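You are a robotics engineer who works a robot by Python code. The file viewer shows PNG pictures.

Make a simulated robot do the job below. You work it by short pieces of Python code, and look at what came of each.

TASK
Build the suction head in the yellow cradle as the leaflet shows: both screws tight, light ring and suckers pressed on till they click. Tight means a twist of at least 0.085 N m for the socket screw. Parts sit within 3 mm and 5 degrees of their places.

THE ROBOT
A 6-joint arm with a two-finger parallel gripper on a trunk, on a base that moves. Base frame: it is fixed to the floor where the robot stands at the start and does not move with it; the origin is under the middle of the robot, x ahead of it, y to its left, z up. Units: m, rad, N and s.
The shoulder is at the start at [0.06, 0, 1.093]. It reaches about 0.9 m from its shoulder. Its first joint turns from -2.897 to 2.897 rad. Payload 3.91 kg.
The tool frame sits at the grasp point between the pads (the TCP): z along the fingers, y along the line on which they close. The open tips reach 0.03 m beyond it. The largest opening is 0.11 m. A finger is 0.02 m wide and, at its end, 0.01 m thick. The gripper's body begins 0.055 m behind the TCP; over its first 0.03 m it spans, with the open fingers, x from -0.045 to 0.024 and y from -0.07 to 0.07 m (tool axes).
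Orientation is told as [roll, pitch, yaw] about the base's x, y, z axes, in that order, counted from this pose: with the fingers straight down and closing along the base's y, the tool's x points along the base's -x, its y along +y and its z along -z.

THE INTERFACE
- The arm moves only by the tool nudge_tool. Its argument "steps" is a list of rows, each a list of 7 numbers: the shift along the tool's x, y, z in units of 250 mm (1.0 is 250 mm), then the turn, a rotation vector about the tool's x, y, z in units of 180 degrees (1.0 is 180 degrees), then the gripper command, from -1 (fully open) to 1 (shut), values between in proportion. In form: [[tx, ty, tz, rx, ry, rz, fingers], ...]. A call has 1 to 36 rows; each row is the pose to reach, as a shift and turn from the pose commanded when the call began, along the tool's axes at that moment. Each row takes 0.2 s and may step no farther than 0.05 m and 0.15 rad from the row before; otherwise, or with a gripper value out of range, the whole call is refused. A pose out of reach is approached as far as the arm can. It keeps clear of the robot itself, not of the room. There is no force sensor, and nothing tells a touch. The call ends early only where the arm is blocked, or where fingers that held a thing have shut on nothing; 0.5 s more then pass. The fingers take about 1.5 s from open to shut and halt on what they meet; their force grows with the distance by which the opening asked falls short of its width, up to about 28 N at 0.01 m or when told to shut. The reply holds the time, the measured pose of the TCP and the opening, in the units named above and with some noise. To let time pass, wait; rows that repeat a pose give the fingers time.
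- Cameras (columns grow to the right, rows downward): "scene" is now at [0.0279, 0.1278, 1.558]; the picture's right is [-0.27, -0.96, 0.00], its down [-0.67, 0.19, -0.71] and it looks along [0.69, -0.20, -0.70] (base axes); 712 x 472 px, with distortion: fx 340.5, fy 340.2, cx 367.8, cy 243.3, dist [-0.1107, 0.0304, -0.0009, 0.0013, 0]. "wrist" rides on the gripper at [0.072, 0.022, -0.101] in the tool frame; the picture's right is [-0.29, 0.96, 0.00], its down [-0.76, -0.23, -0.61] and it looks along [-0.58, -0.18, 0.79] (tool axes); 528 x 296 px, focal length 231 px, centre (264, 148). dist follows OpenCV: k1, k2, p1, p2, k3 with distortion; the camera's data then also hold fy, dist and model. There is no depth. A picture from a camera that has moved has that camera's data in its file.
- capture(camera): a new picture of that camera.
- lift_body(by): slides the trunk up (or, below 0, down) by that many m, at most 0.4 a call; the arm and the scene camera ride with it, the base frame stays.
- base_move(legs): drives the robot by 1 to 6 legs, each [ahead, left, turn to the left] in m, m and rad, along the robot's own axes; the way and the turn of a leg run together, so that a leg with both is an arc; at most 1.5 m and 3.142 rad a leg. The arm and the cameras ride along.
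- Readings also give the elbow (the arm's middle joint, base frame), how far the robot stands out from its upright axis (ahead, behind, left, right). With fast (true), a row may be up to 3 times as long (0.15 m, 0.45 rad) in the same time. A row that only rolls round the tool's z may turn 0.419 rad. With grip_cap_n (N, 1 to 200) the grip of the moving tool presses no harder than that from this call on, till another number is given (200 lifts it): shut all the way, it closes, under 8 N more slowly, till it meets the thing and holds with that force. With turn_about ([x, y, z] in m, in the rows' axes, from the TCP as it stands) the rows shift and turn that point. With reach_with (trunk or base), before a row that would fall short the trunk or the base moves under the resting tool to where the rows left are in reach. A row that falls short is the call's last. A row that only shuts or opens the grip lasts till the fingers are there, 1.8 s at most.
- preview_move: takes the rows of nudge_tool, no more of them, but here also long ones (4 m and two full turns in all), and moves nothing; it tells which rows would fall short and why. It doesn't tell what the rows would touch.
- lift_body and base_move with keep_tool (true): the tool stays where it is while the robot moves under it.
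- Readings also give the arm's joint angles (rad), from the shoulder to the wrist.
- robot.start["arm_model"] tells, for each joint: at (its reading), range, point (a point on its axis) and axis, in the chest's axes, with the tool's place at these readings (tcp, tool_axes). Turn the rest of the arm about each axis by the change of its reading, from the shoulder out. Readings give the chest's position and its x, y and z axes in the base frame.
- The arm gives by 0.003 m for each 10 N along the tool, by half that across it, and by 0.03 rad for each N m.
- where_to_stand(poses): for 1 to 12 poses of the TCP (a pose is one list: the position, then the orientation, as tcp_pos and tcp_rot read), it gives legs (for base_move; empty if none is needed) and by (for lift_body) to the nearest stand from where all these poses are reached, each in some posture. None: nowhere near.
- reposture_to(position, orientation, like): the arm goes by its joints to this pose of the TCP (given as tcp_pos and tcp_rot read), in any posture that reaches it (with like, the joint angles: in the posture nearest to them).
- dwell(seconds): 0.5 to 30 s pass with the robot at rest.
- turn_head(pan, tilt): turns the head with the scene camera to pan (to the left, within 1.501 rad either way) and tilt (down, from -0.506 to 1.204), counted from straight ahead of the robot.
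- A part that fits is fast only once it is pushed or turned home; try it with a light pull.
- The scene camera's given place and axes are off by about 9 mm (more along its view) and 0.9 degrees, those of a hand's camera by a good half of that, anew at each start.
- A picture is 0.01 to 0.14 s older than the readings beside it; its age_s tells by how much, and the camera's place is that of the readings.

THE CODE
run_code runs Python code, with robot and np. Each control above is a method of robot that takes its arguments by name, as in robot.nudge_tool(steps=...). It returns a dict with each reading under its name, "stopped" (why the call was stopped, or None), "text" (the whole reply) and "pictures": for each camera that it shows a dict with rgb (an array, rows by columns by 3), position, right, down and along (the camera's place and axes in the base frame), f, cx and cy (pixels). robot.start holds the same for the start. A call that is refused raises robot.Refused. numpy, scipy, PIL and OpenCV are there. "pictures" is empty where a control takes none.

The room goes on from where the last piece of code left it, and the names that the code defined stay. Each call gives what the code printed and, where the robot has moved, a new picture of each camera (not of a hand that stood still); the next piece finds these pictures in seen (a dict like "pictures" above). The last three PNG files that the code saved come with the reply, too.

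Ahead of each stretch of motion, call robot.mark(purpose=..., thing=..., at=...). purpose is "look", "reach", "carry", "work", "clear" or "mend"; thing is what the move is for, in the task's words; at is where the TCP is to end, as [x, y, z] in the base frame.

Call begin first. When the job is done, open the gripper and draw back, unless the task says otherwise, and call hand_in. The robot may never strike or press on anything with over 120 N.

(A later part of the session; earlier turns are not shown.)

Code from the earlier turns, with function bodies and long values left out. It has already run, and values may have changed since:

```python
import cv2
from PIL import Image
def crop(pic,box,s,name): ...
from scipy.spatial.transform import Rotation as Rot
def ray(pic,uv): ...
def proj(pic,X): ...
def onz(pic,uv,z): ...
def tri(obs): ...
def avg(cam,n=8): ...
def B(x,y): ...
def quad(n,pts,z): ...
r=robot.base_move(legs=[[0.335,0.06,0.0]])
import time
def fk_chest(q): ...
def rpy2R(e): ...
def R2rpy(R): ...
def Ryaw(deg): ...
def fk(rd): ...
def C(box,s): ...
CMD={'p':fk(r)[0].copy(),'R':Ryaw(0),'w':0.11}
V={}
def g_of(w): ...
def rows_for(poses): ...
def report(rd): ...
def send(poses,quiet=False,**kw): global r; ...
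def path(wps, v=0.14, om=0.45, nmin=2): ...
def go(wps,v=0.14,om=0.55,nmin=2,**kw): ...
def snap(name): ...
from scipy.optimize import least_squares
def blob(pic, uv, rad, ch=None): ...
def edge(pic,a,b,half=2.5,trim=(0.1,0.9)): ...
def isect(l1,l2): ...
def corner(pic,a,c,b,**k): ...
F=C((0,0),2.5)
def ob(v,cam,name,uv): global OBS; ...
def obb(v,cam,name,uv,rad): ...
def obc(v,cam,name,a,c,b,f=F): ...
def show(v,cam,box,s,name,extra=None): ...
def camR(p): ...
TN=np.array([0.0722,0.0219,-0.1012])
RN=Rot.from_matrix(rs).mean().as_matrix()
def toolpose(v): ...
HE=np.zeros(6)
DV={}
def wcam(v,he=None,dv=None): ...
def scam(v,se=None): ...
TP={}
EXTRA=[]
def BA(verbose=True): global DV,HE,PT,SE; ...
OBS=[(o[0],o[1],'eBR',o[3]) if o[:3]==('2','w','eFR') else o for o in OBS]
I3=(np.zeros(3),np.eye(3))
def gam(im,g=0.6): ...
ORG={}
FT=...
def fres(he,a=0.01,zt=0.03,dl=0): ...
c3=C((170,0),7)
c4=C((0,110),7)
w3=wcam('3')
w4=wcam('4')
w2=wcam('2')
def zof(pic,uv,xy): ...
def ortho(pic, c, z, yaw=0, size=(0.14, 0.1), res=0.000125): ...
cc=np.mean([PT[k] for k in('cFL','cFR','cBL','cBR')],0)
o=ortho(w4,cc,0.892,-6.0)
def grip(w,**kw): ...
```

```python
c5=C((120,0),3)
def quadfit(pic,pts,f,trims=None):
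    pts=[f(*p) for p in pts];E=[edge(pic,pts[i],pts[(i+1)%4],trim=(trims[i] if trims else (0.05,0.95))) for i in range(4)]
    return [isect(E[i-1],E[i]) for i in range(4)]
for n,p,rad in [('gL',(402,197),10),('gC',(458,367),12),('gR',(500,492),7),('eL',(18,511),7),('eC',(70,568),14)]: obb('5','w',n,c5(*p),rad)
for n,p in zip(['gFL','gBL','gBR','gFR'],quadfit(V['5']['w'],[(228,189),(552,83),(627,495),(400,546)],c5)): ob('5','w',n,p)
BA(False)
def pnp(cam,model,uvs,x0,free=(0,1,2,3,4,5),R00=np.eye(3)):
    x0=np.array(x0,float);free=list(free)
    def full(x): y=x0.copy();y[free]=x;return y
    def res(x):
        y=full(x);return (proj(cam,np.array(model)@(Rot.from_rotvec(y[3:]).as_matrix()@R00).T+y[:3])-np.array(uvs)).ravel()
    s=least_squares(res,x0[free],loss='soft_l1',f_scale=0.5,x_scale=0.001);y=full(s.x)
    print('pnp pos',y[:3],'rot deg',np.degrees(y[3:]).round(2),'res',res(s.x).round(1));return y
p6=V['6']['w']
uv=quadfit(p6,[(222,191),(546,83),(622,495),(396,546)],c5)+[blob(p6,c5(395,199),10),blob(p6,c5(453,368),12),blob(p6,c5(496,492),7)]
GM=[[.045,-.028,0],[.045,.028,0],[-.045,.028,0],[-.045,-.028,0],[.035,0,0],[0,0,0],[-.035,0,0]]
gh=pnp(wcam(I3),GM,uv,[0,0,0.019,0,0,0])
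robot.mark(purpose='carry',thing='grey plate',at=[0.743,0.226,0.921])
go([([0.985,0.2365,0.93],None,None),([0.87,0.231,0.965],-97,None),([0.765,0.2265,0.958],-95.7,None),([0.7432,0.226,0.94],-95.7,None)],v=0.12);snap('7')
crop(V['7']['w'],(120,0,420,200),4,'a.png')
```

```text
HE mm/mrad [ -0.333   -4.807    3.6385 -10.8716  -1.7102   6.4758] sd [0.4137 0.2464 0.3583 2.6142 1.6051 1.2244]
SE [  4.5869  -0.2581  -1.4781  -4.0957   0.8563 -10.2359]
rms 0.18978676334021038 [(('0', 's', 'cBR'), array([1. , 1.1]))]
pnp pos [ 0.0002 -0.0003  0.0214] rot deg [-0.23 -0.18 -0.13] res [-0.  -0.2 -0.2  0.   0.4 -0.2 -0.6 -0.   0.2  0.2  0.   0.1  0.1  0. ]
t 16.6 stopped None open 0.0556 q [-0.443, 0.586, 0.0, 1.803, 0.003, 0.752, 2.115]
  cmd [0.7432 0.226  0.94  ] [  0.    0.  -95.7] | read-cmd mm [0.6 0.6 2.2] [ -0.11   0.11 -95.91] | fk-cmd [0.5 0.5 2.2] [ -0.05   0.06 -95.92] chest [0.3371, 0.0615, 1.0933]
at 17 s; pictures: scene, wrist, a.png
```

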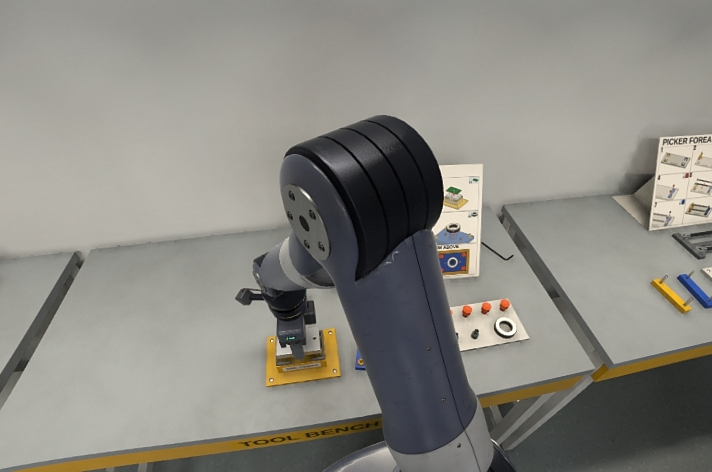

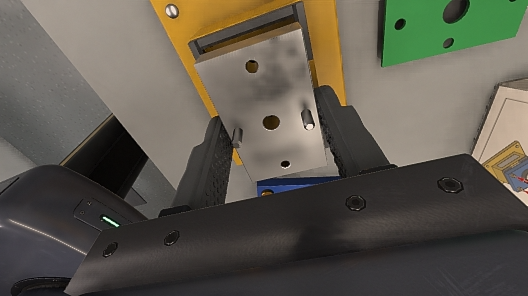

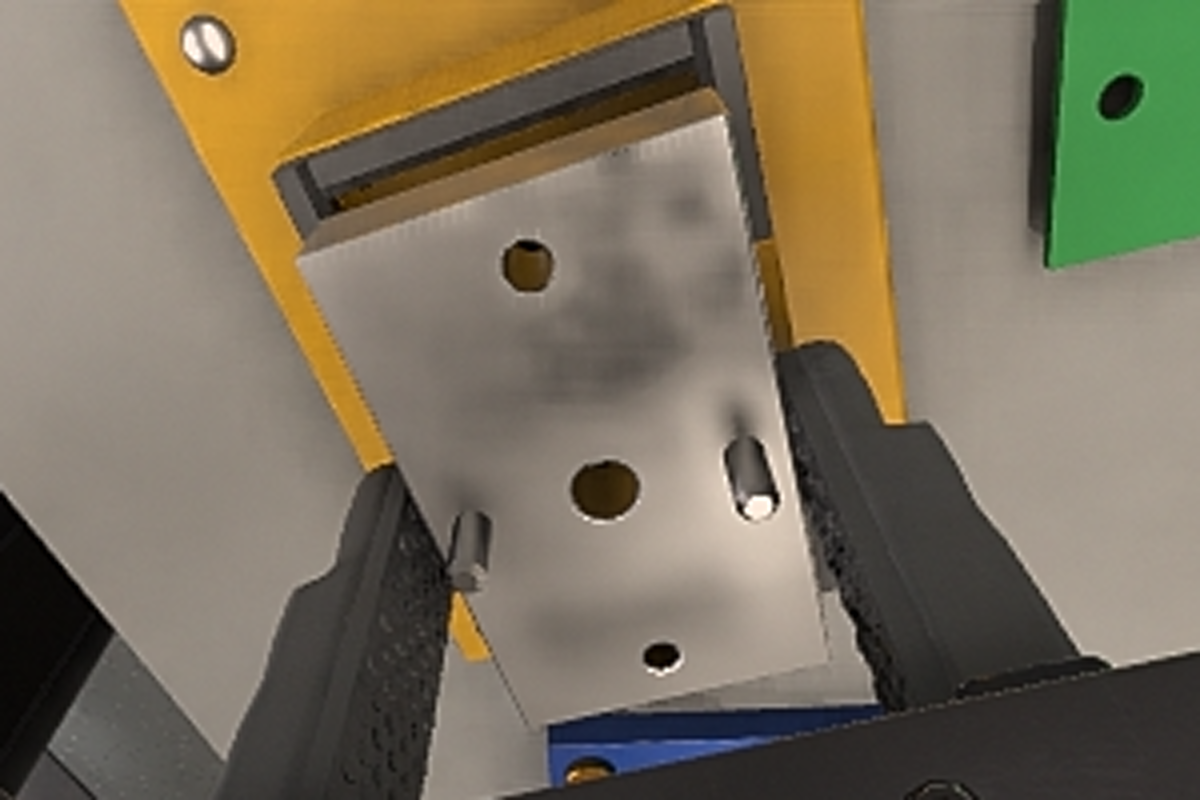

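```python
c7=C((120,0),4)
obb('7','w','cFL',c7(209,44),10);obb('7','w','eF',c7(1121,96),8);obb('7','w','eR',(448,43),8);obc('7','w','eFR',(386,2),(383,67),(520,36),f=lambda x,y:(x,y))
BA(False);print(DV['7']*1e3)
def tp(v):
    p,R=TP[v] if v in TP else toolpose(v);d=DV.get(v,np.zeros(6));return p+d[:3],Rot.from_rotvec(d[3:]).as_matrix()@R
p,R=tp('7');pc=p+R@gh[:3];yaw=np.degrees(R2rpy(R)[2])+90;print(p,pc,yaw)
for z,nm in((0.895,'a.png'),(0.888,'b.png')):
    o=ortho(wcam('7'),pc,z,yaw);cv2.rectangle(o,(560-360,400-224),(560+360,400+224),(255,0,0),1);Image.fromarray(gam(o,0.8)).save(nm)
```

```text
HE mm/mrad [-0.553  -4.8086  3.506  -9.1051 -2.2065  7.2349] sd [0.3889 0.2437 0.3444 2.3473 1.5334 1.1278]
SE [ 5.3561 -0.2933 -1.3626 -4.6074 -0.1039 -8.9271]
rms 0.19225857943849706 [(('0', 's', 'cBR'), array([0.9, 1.1]))]
[ 0.0034 -0.4527  0.0969 -0.1118 -0.0451 -0.0832]
[0.7435 0.2261 0.9418] [0.7432 0.2263 0.9204] -5.902195486050928
at 17 s; pictures: a.png, b.png
```

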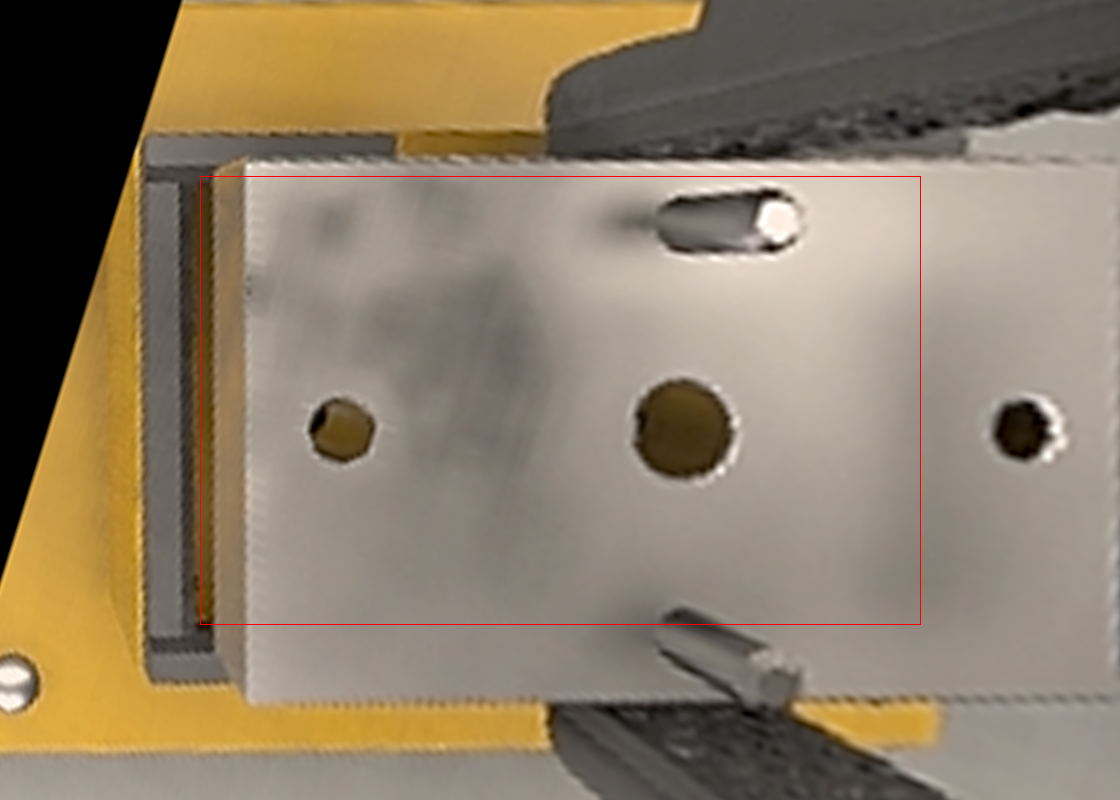

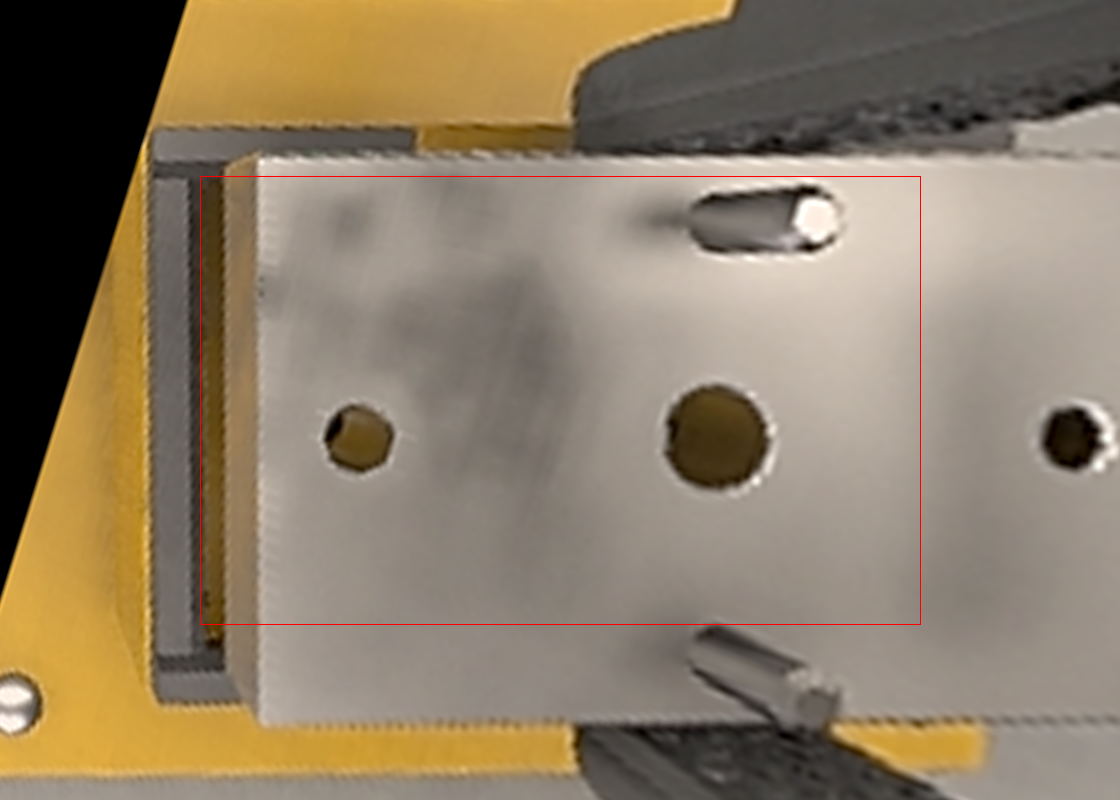

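```python
go([([0.7425,0.226,0.931],-95.5,None),([0.7425,0.226,0.9205],-95.5,None)],v=0.025);snap('8')
crop(V['8']['w'],(120,0,420,200),4,'a.png')
```

```text
t 17.6 stopped None open 0.0559 q [-0.445, 0.628, 0.0, 1.812, 0.002, 0.703, 2.11]
  cmd [0.7425 0.226  0.9205] [  0.    0.  -95.5] | read-cmd mm [ 0.4 -0.3  1.2] [ -0.11   0.   -95.57] | fk-cmd [-0.2  0.3  4.1] [ -0.11  -0.02 -95.49] chest [0.3368, 0.0612, 1.0935]
at 18 s; pictures: scene, wrist, a.png
```

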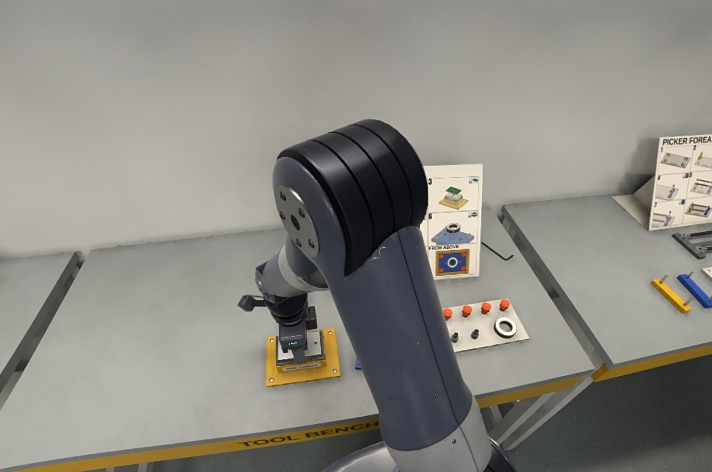

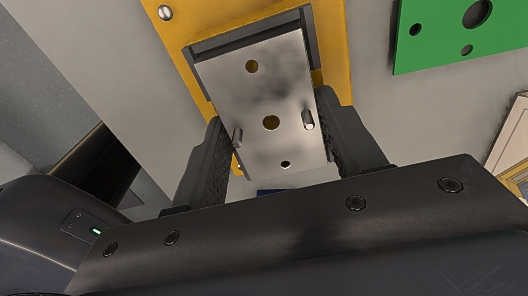

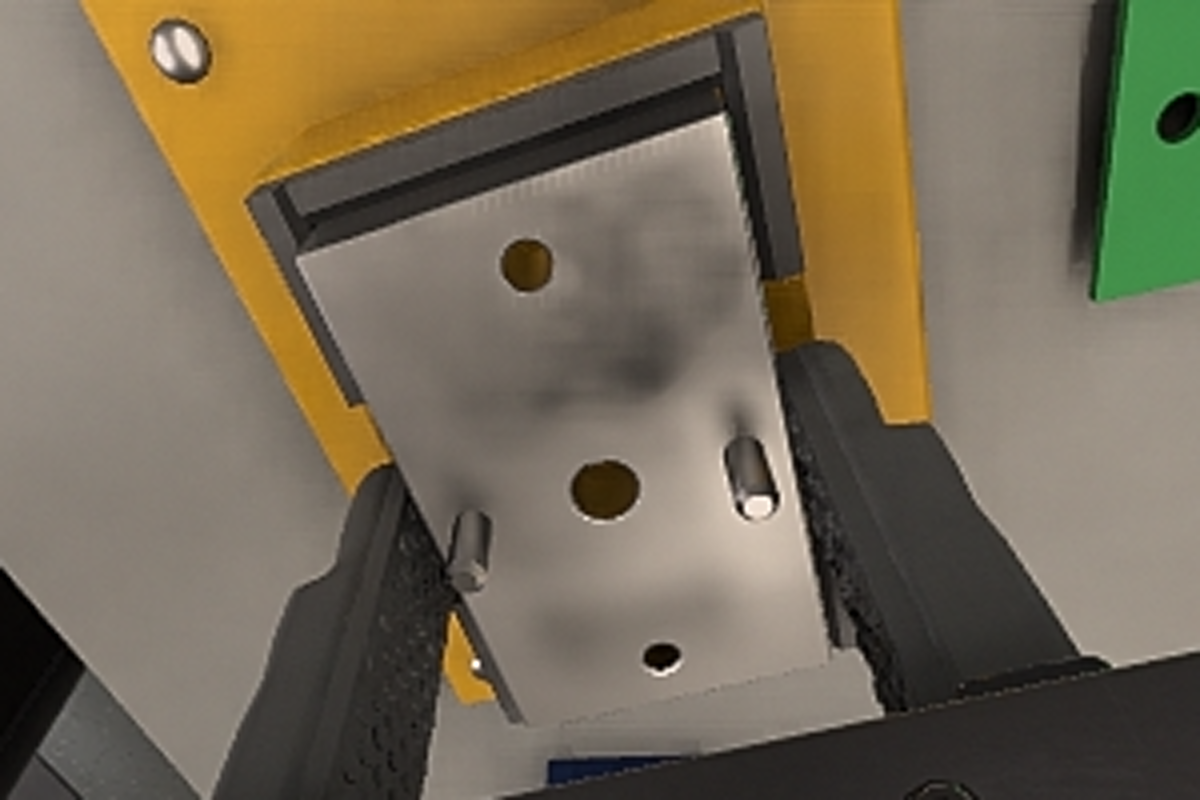

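```python
def auto(v,names,rad):
    for n in names:
        uv=proj(wcam(v),PT[n])[0];obb(v,'w',n,uv,rad[n] if isinstance(rad,dict) else rad)
auto('8',['cFL','eF','eR'],dict(cFL=11,eF=9,eR=9));obc('8','w','eFR',(401,2),(393,74),(520,47),f=lambda x,y:(x,y))
def three(v):
    v=V[v];rd=v['rd'];Rc=camR(v['w'])@RN.T
    print('fk',fk(rd)[0],'read',np.array(rd['tcp_pos']),'cam',v['w']['position']-Rc@TN,'cmd',v['cmd']['p'],'scene z',v['s']['position'][2],'elbow',rd['elbow'],rd['trunk travel left (down, up)'])
for v in '2345678': three(v)
def locate(v):
    p,R=toolpose(v);o=[o for o in OBS if o[:2]==(v,'w')]
    f=lambda x:np.r_[(proj(wcam((p+x[:3],Rot.from_rotvec(x[3:]).as_matrix()@R)),[PT[k[2]] for k in o])-[k[3] for k in o]).ravel()/0.3,x[3:]/0.0007]
    s=least_squares(f,np.zeros(6),x_scale=0.001);print(p+s.x[:3],s.fun.round(1));return p+s.x[:3]
locate('7');locate('8')
```

```text
fk [0.7302 0.0797 1.0707] read [0.7291 0.0797 1.0705] cam [0.7289 0.0803 1.0707] cmd [0.73 0.08 1.07] scene z 1.5579 elbow [0.444, 0.0658, 1.459] [-0.533, 0.057]
fk [0.7814 0.2515 1.031 ] read [0.781  0.251  1.0316] cam [0.7804 0.2504 1.0309] cmd [0.78 0.25 1.03] scene z 1.5578 elbow [0.5306, 0.1273, 1.4259] [-0.533, 0.057]
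fk [0.99   0.2406 0.9606] read [0.9906 0.2403 0.9608] cam [0.9897 0.2398 0.9609] cmd [0.99 0.24 0.96] scene z 1.5578 elbow [0.6904, 0.1481, 1.2937] [-0.533, 0.057]
fk [0.9879 0.2371 0.8825] read [0.9878 0.2367 0.8836] cam [0.9885 0.2361 0.8836] cmd [0.9888 0.2368 0.883 ] scene z 1.5578 elbow [0.7077, 0.1538, 1.2604] [-0.533, 0.057]
fk [0.9876 0.2368 0.8834] read [0.9885 0.2346 0.884 ] cam [0.987  0.2374 0.8838] cmd [0.9888 0.2368 0.883 ] scene z 1.5578 elbow [0.7068, 0.1527, 1.2566] [-0.533, 0.057]
fk [0.7437 0.2265 0.9422] read [0.7438 0.2266 0.9422] cam [0.743  0.2264 0.9406] cmd [0.7432 0.226  0.94  ] scene z 1.5578 elbow [0.5555, 0.1366, 1.4118] [-0.533, 0.057]
fk [0.7423 0.2263 0.9246] read [0.7429 0.2257 0.9217] cam [0.7413 0.2257 0.9244] cmd [0.7425 0.226  0.9205] scene z 1.5581 elbow [0.5648, 0.141, 1.4056] [-0.533, 0.057]
[0.7436 0.226  0.9417] [ 0.1 -0.1  0.1 -0.3  0.1 -0.2 -0.3  0.5 -0.  -0.  -0. ]
[0.7423 0.2258 0.9243] [ 0.1  0.3  0.2 -0.3  0.  -0.6 -0.3  0.6  0.   0.   0.3]
at 18 s; pictures: none, as the robot has not moved
```

```python
print(seen['wrist']['position'],V['8']['w']['position'],r['pictures'].keys())
q=robot.capture(camera='wrist')['pictures']['wrist'];print(q['position'],np.abs(q['rgb'].astype(int)-V['8']['w']['rgb']).mean())
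time.sleep(1.0)
q=robot.capture(camera='wrist')['pictures']['wrist'];print(q['position'],np.abs(q['rgb'].astype(int)-V['8']['w']['rgb']).mean())
o=ortho(wcam('8'),(0.7423,0.226),0.895,-5.5);cv2.rectangle(o,(560-360,400-224),(560+360,400+224),(255,0,0),1);Image.fromarray(gam(o,0.6)).save('a.png')
crop(gam(V['8']['w']['rgb'],0.5),(170,0,340,120),7,'b.png')
```

```text
[0.77   0.2956 1.0255] [0.77   0.2956 1.0255] dict_keys([])
[0.77   0.2956 1.0255] 7.55858201951952
[0.77   0.2956 1.0255] 7.5770713895713895
at 18 s; pictures: a.png, b.png
```

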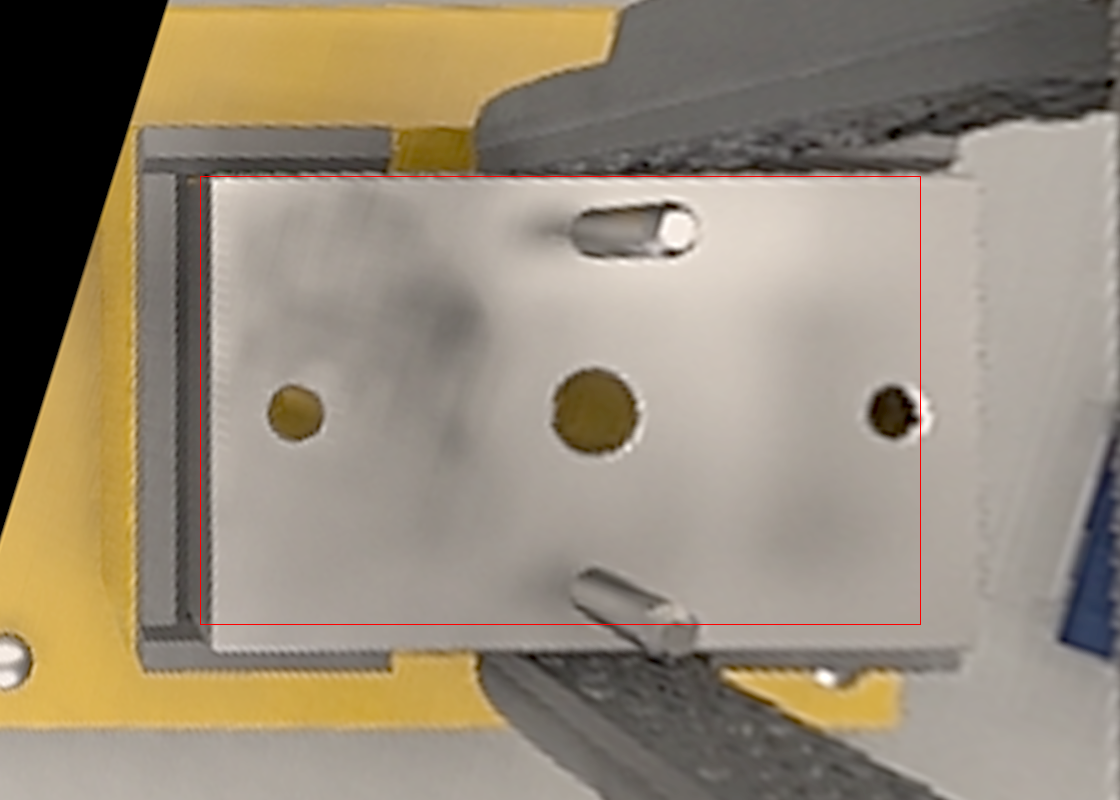

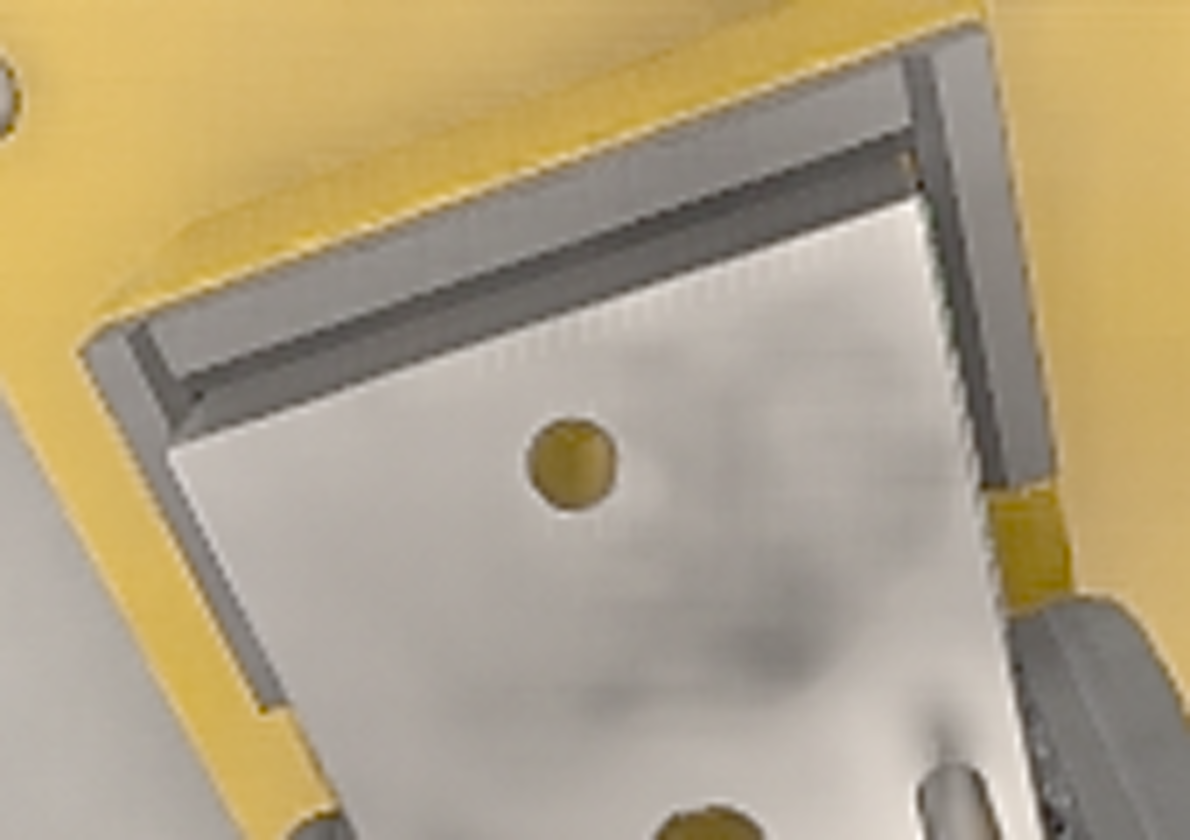

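```python
V['8b']=dict(V['8']);V['8b']['w']=q
auto('8b',['cFL','eF','eR'],dict(cFL=11,eF=9,eR=9));locate('8b')
go([([0.7425,0.226,0.9195],-95.5,None)],v=0.025);snap('9');three('9')
auto('9',['cFL','eF','eR'],dict(cFL=11,eF=9,eR=9));locate('9')
print(blob(V['9']['w'],c5(395,199),10),blob(V['8']['w'],c5(395,199),10),uv[4])
```

```text
[0.7423 0.2258 0.9243] [-0.1  0.5  0.1 -0.1 -0.1 -0.4  0.   0.1  0.4]
t 18.1 stopped None open 0.056 q [-0.445, 0.628, 0.0, 1.81, 0.003, 0.703, 2.108]
  cmd [0.7425 0.226  0.9195] [  0.    0.  -95.5] | read-cmd mm [0.6 0.2 2.1] [ -0.11   0.   -95.45] | fk-cmd [0.4 1.  5.5] [ -0.02   0.07 -95.41] chest [0.3366, 0.0613, 1.0934]
fk [0.7429 0.227  0.925 ] read [0.7431 0.2262 0.9216] cam [0.7414 0.2262 0.9243] cmd [0.7425 0.226  0.9195] scene z 1.558 elbow [0.5648, 0.141, 1.4056] [-0.533, 0.057]
[0.7424 0.2263 0.9242] [-0.1  0.4  0.3 -0.3 -0.3 -0.1  0.   0.1  0.2]
[251.361  65.857] [251.3254  65.8578] [251.3049  66.1142]
at 18 s; pictures: scene, wrist
```

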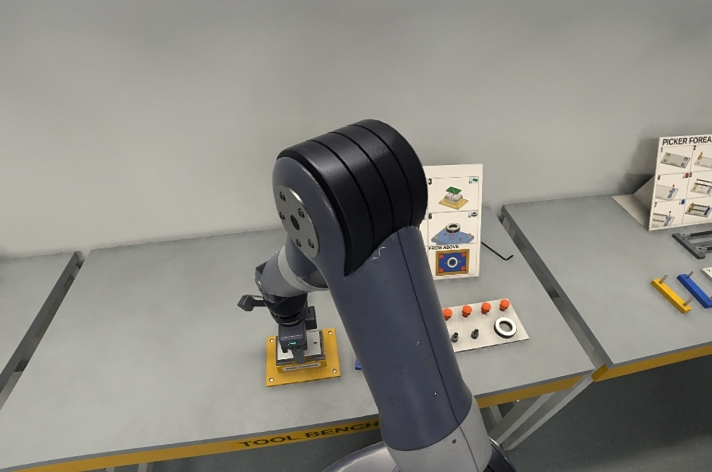

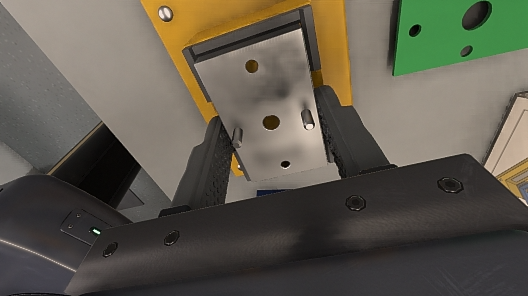

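```python
robot.mark(purpose='clear',thing='grey plate',at=[0.7425,0.226,0.975])
p=np.array([0.7425,0.2263,0.9235])
send([(p,CMD['R'],0),(p,CMD['R'],0.074)]);snap('10');three('10')
go([([0.7435,0.226,0.975],None,None)],v=0.08);snap('11');three('11')
crop(V['10']['w'],(120,0,420,200),4,'a.png');crop(V['11']['w'],(120,0,420,200),4,'b.png')
```

```text
t 19.2 stopped None open 0.0737 q [-0.447, 0.625, 0.0, 1.813, 0.002, 0.703, 2.11]
  cmd [0.7425 0.2263 0.9235] [  0.    0.  -95.5] | read-cmd mm [-1.6 -0.4  2.3] [ -0.11   0.   -95.45] | fk-cmd [-0.3  1.   1.7] [ -0.02   0.02 -95.37] chest [0.337, 0.0615, 1.0933]
fk [0.7422 0.2273 0.9252] read [0.7409 0.2259 0.9258] cam [0.7408 0.2265 0.924 ] cmd [0.7425 0.2263 0.9235] scene z 1.5578 elbow [0.5686, 0.1431, 1.4076] [-0.533, 0.057]
t 20.5 stopped None open 0.0737 q [-0.445, 0.51, 0.0, 1.78, 0.002, 0.853, 2.11]
  cmd [0.7435 0.226  0.975 ] [  0.    0.  -95.5] | read-cmd mm [-0.5  0.8  1.5] [ -0.11   0.   -95.57] | fk-cmd [-0.1  1.2  1.6] [ -0.12  -0.02 -95.47] chest [0.337, 0.0615, 1.0933]
fk [0.7434 0.2272 0.9766] read [0.743  0.2268 0.9765] cam [0.7425 0.2264 0.9761] cmd [0.7435 0.226  0.975 ] scene z 1.5578 elbow [0.5329, 0.1239, 1.4257] [-0.533, 0.057]
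at 20 s; pictures: scene, wrist, a.png, b.png
```

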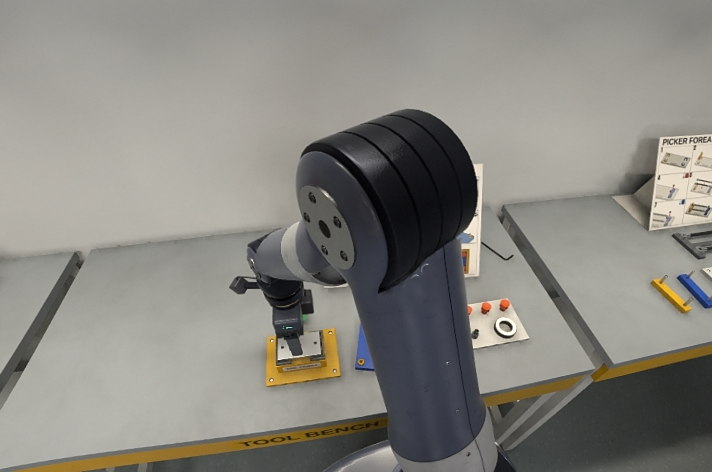

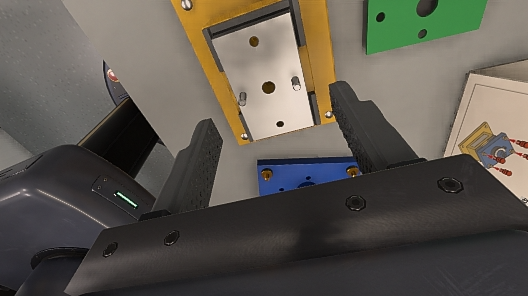

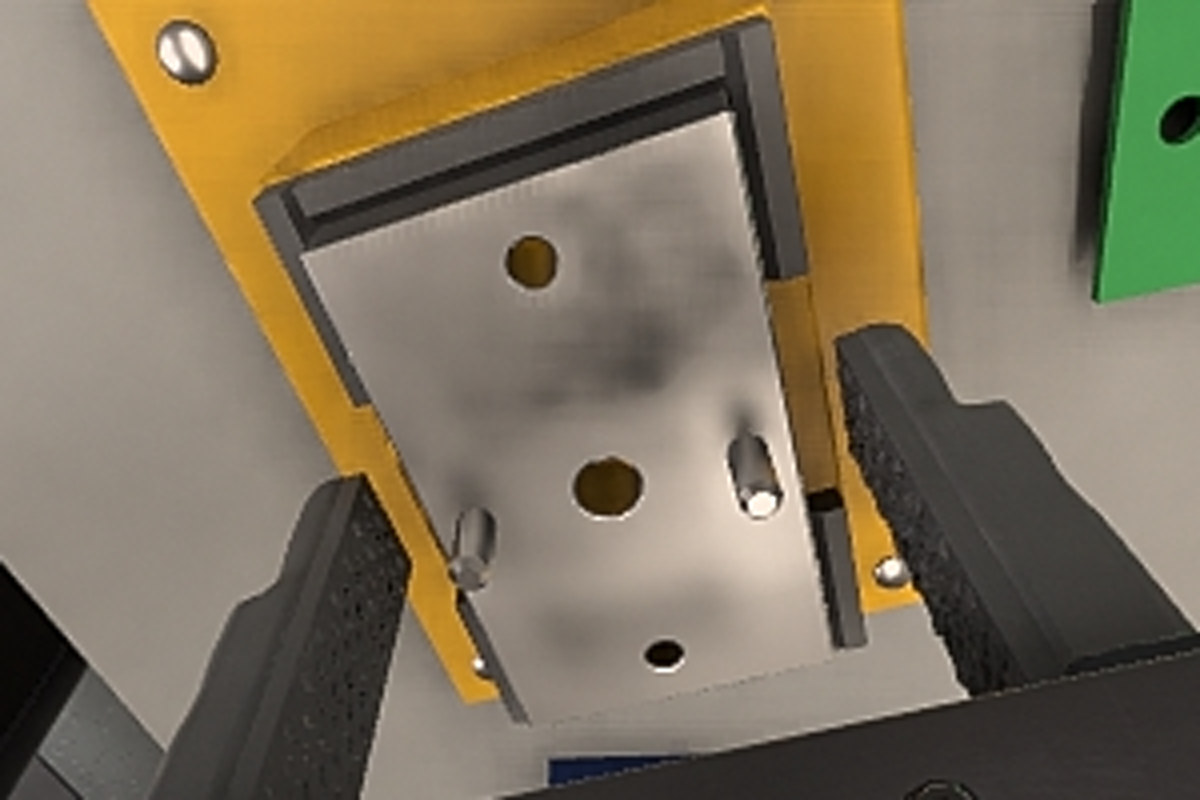

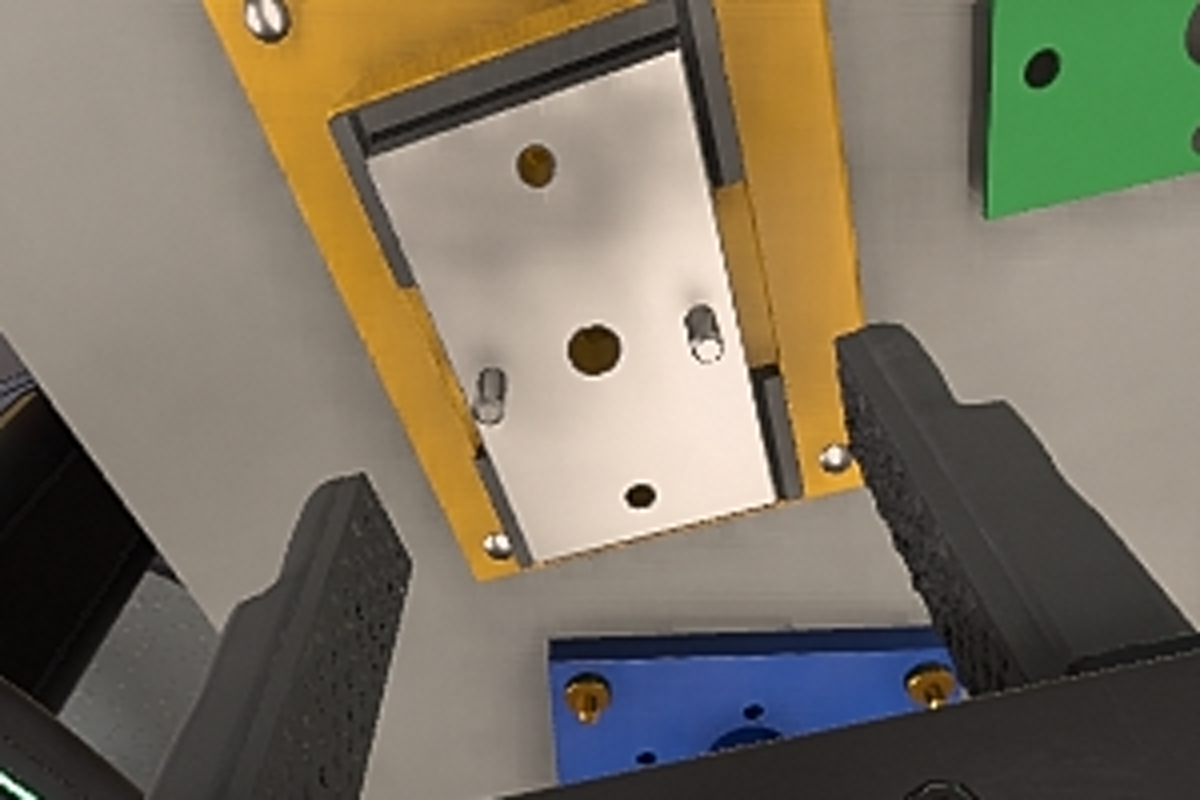

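```python
for v,pts,holes in [('10',[(302,256),(730,110),(833,660),(531,727)],[(532,262),(608,488),(664,654)]),('11',[(367,158),(679,48),(777,501),(533,565)],[(536,165),(594,349),(640,495)])]:
    for n,p,rad in zip(['hL','hC','hR'],holes,(10,12,7)): obb(v,'w',n,c7(*p),rad)
    for n,p in zip(['hFL','hBL','hBR','hFR'],quadfit(V[v]['w'],pts,c7)): ob(v,'w',n,p)
auto('10',['cFL','eF','eR','cBR'],dict(cFL=11,eF=9,eR=9,cBR=6));auto('11',['eF','eR','cBR','bL','bF'],dict(eF=8,eR=8,cBR=6,bL=4,bF=4))
obc('11','w','eFR',(993,5),(986,218),(1190,172),f=c7)
robot.mark(purpose='reach',thing='green gasket',at=[0.8766,0.2245,0.888])
go([([0.81,0.225,0.975],-50,None),([0.8766,0.2245,0.93],-9.5,None)],om=0.6);snap('12')
crop(gam(V['12']['w']['rgb'],0.8),(120,0,420,200),4,'a.png')
```

```text
t 23.8 stopped None open 0.0737 q [-0.328, 0.846, 0.0, 1.344, -0.002, 0.955, 0.494]
  cmd [0.8766 0.2245 0.93  ] [ 0.   0.  -9.5] | read-cmd mm [0.3 0.1 1.5] [-0.29  0.4  -9.4 ] | fk-cmd [1.5 0.3 2.3] [-0.24  0.15 -9.45] chest [0.3374, 0.0615, 1.0933]
at 24 s; pictures: scene, wrist, a.png
```

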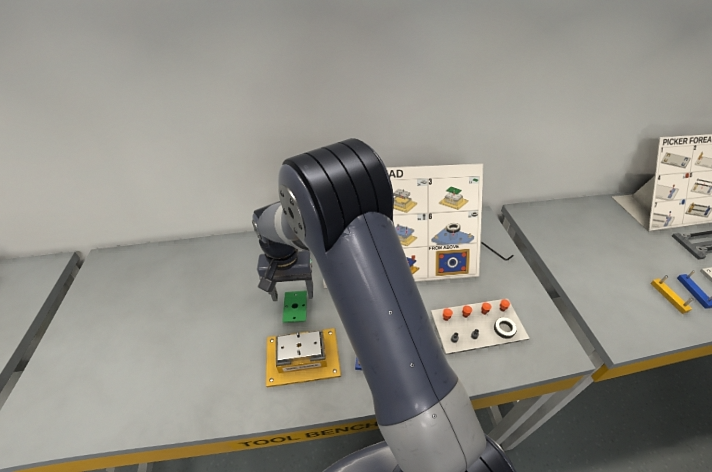

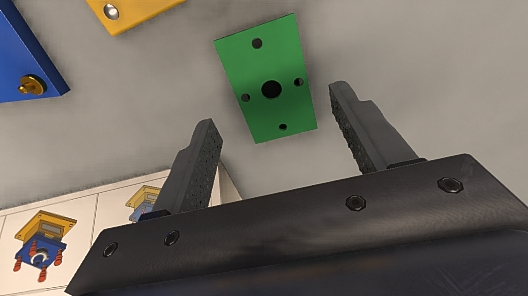

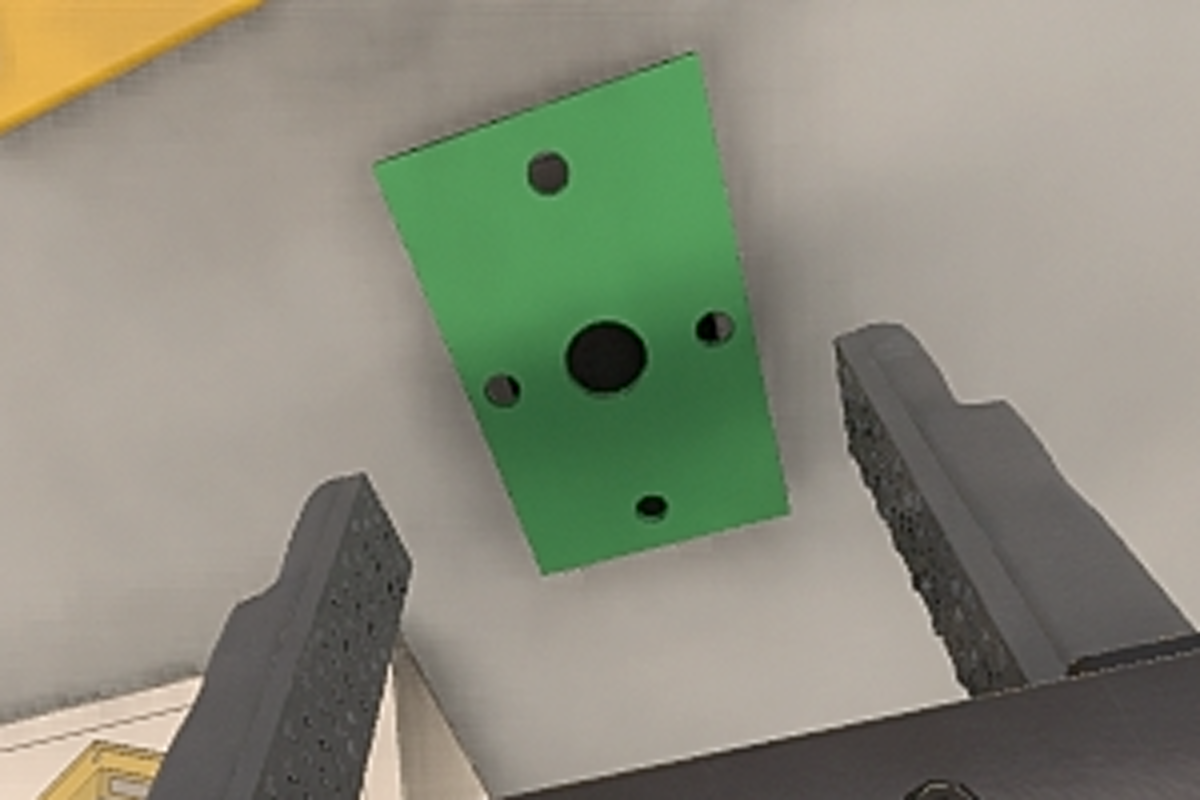

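```python
for n,p in zip(['eFR','eFL','eBL','eBR'],quadfit(V['12']['w'],[(373,166),(697,52),(790,512),(543,576)],c7)): ob('12','w',n,p)
auto('12',['eF','eC','eB','cBR'],dict(eF=8,eC=14,eB=7,cBR=11));obc('12','w','bBL',(18,42),(62,95),(2,102),f=lambda x,y:(x,y))
S12=avg('scene',8);V['12']['s']=S12
for n,rad in (('hL',2.8),('hC',3.6),('hR',2.8)): obb('12','s',n,proj(scam('12'),onz(wcam('11'),[o for o in OBS if o[:3]==('11','w',n)][0][3],0.903))[0],rad)
BA()
crop(S12,(255,310,355,392),10,'a.png')
crop(V['5']['w'],(60,130,220,230),7,'b.png')
```

```text
HE mm/mrad [-0.4383 -4.8737  3.1574 -8.0784 -2.0647  8.0436] sd [0.3023 0.2255 0.3169 1.642  1.2337 0.9639]
SE [ 5.0835  0.313  -1.9053 -3.9872 -0.1547 -8.6408]
rms 0.19406199904701424 [(('0', 's', 'cBR'), array([0.9, 1.2])), (('3', 'w', 'eFL'), array([ 1.1, -0.1]))]
1 [ 0.01  0.12  0.08  0.21 -0.03 -0.02]
10 [ 0.43 -0.06 -0.4  -0.01  0.14 -0.22]
11 [ 0.04 -0.13 -0.04  0.03 -0.16  0.37]
12 [-0.72 -0.55 -0.22 -0.04  0.09 -0.09]
2 [ 0.09  0.2   0.27  0.18 -0.26  0.13]
3 [-0.53  0.03 -0.25 -0.11  0.65 -0.19]
4 [ 0.25  0.59 -0.04  0.07 -0.05 -0.  ]
5 [ 0.    0.12 -0.   -0.03 -0.02 -0.31]
7 [-0.06 -0.26 -0.1  -0.07  0.   -0.09]
8 [ 0.13  0.02  0.3   0.01 -0.11  0.06]
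8b [ 0.19  0.02  0.25  0.01 -0.09  0.07]
9 [-0.01 -0.07  0.14  0.   -0.01 -0.02]
bB [0.7626 0.0418 0.8597]
bBL [0.8076 0.074  0.8597]
bBR [ 0.7758 -0.0121  0.8597]
bF [0.697  0.0662 0.8597]
bFR [0.6522 0.0336 0.8597]
bL [0.7369 0.0735 0.8597]
bR [0.7221 0.0349 0.8597]
cBL [0.7965 0.2903 0.8556]
cBR [0.7838 0.155  0.8556]
cFL [0.7021 0.2994 0.8556]
cFR [0.6875 0.1644 0.8556]
eB [0.9108 0.2198 0.8628]
eBL [0.9255 0.2455 0.8628]
eBR [0.9164 0.1904 0.8628]
eC [0.8764 0.2255 0.8628]
eF [0.8419 0.2311 0.8628]
eFL [0.8371 0.2602 0.8628]
eFR [0.8273 0.2051 0.8628]
eL [0.88   0.246  0.8628]
eR [0.873  0.2046 0.8628]
gBL [1.0229 0.2778 0.8638]
gBR [1.0098 0.1892 0.8638]
gC [0.9892 0.2379 0.8638]
gFL [0.9684 0.2859 0.8638]
gFR [0.9553 0.1973 0.8638]
gL [0.9941 0.2723 0.8638]
gR [0.9839 0.2032 0.8638]
hBL [0.7737 0.2693 0.904 ]
hBR [0.7655 0.1802 0.904 ]
hC [0.7422 0.2275 0.904 ]
hFL [0.7188 0.2746 0.904 ]
hFR [0.7105 0.1854 0.904 ]
hL [0.7455 0.2623 0.904 ]
hR [0.7388 0.1928 0.904 ]
tBL [ 0.7821 -0.0967  0.8546]
tBR [ 0.7616 -0.3053  0.8546]
tFR [ 0.6434 -0.2934  0.8546]
at 24 s; pictures: a.png, b.png
```

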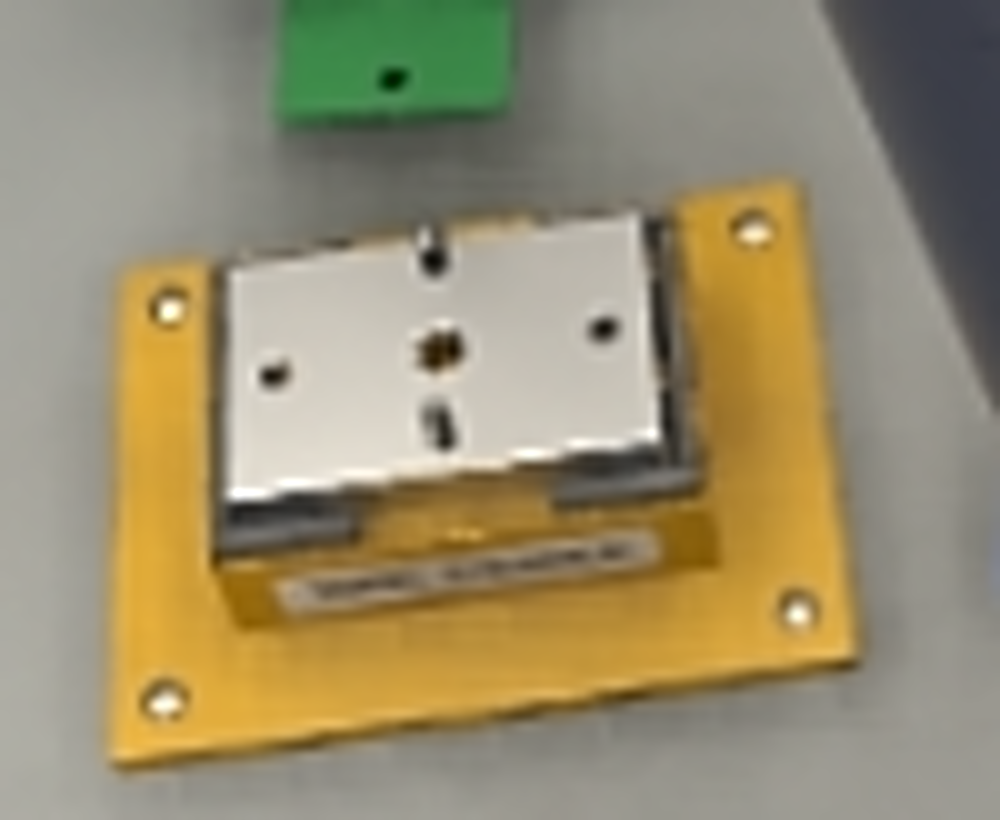

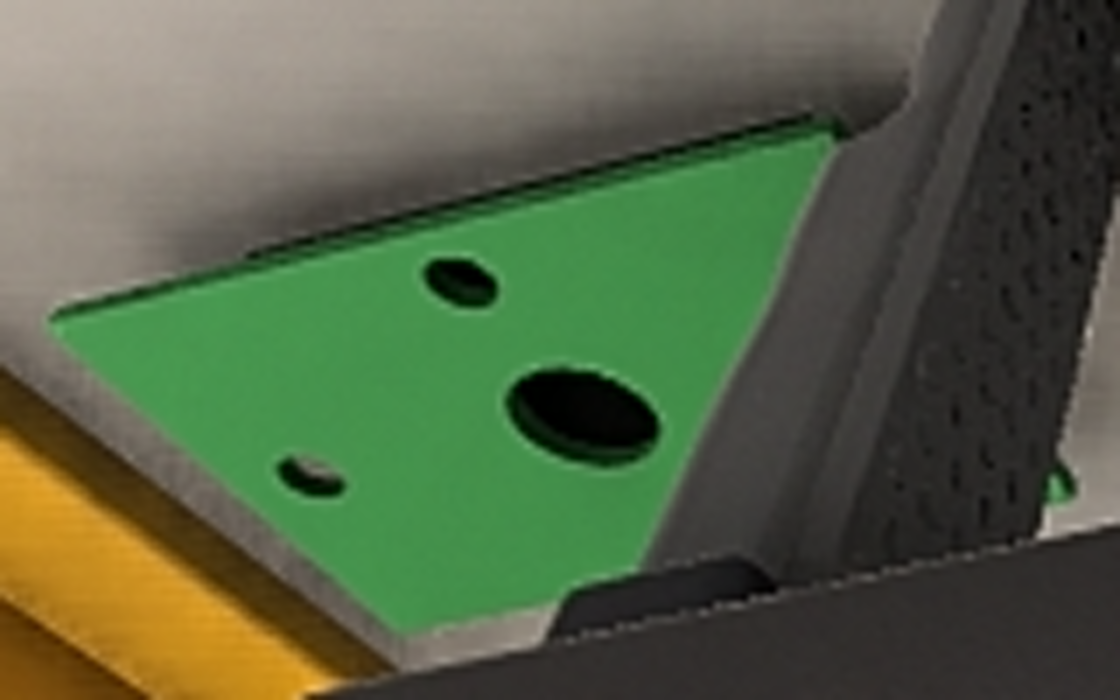

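```python
print(tp('12')[0]-CMD['p'])
go([([0.8765,0.2253,0.8866],-9.4,None)],v=0.05);snap('13');three('13')
auto('13',['eF','eC','eB'],dict(eF=10,eC=17,eB=8));locate('13')
crop(gam(V['13']['w']['rgb'],0.8),(120,0,420,200),4,'a.png')
```

```text
[-0.0001 -0.      0.0012]
t 25.2 stopped None open 0.0737 q [-0.332, 0.93, 0.0, 1.353, -0.002, 0.864, 0.499]
  cmd [0.8765 0.2253 0.8866] [ 0.   0.  -9.4] | read-cmd mm [-0.1 -1.2  0.5] [-0.29  0.29 -9.51] | fk-cmd [0.4 1.2 0.6] [-0.29  0.26 -9.49] chest [0.3375, 0.0615, 1.0933]
fk [0.8769 0.2265 0.8872] read [0.8764 0.2241 0.8871] cam [0.8775 0.227  0.8869] cmd [0.8765 0.2253 0.8866] scene z 1.5578 elbow [0.6559, 0.1506, 1.3346] [-0.533, 0.057]
[0.8758 0.2258 0.8886] [ 0.  -0.5 -0.1  1.4  0.1 -0.9  0.   0.   0. ]
at 25 s; pictures: scene, wrist, a.png
```

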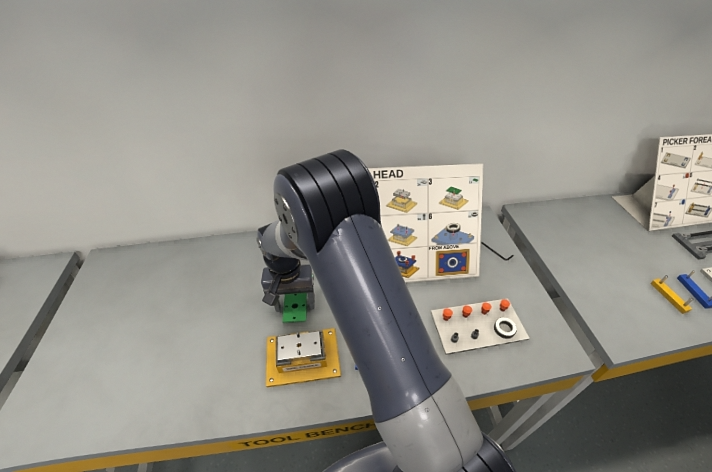

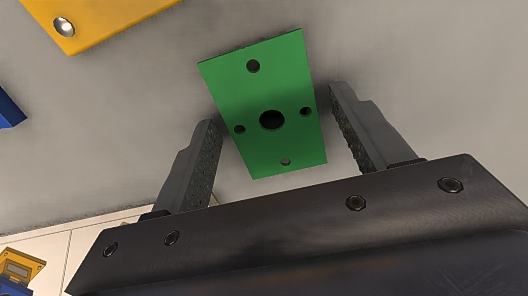

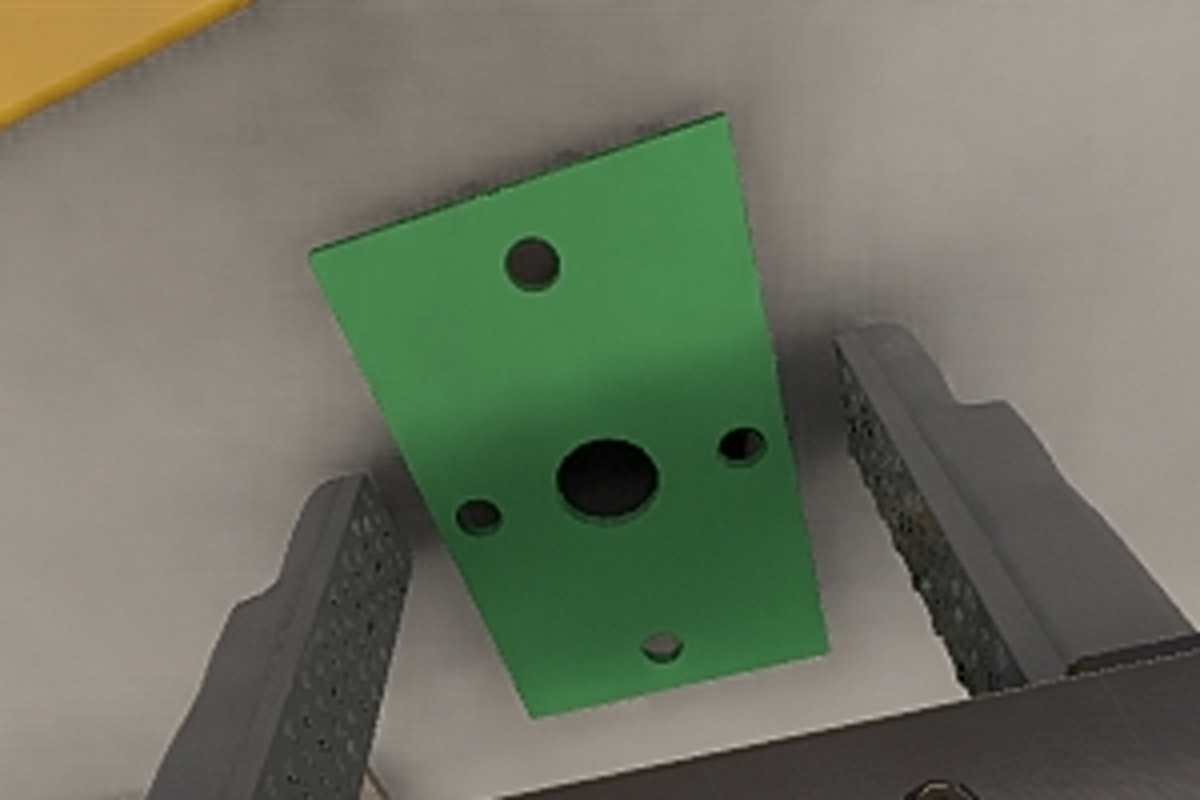

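```python
OBS=[o for o in OBS if o[0]!='13']
for n,p in zip(['eFR','eFL','eBL','eBR'],quadfit(V['13']['w'],[(310,256),(726,116),(829,650),(533,720)],c7)): ob('13','w',n,p)
auto('13',['cBR'],13)
grip(0,grip_cap_n=15);snap('14')
uv=quadfit(V['14']['w'],[(310,256),(726,116),(829,650),(533,720)],c7)
gh=pnp(wcam(I3),GM[:4],uv,[0,0,0.025,0,0,0])
assert 0.05<r['opening']<0.058
robot.mark(purpose='carry',thing='green gasket',at=[0.7422,0.2274,0.935])
go([([0.874,0.2253,0.935],-12,None),([0.81,0.226,0.985],-52,None),([0.752,0.2268,0.98],-92,None),([0.7423,0.2268,0.958],-95.4,None)],v=0.12,om=0.6);snap('15');three('15')
crop(gam(V['15']['w']['rgb'],0.8),(120,0,420,200),4,'a.png')
```

```text
t 26.3 stopped None open 0.0559 q [-0.33, 0.929, 0.0, 1.354, -0.002, 0.859, 0.497]
  cmd [0.8765 0.2253 0.8866] [ 0.   0.  -9.4] | read-cmd mm [ 0.  -1.5  0.2] [-0.17  0.11 -9.51] | fk-cmd [1.4 0.5 0.9] [-0.15  0.01 -9.49] chest [0.3375, 0.0615, 1.0933]
pnp pos [-0.0003 -0.0001  0.0236] rot deg [-0.03 -0.12 -0.04] res [ 0.   0.  -0.   0.   0.1 -0.  -0.1 -0. ]
t 30.4 stopped None open 0.0559 q [-0.449, 0.546, 0.0, 1.791, -0.002, 0.805, 2.114]
  cmd [0.7423 0.2268 0.958 ] [  0.    0.  -95.4] | read-cmd mm [0.3 0.9 1.3] [ -0.06  -0.23 -95.34] | fk-cmd [1.  1.3 2.2] [  0.01  -0.14 -95.32] chest [0.337, 0.0614, 1.0933]
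fk [0.7433 0.2281 0.9602] read [0.7426 0.2277 0.9593] cam [0.7425 0.2274 0.9588] cmd [0.7423 0.2268 0.958 ] scene z 1.5578 elbow [0.5439, 0.1315, 1.4204] [-0.533, 0.057]
at 30 s; pictures: scene, wrist, a.png
```

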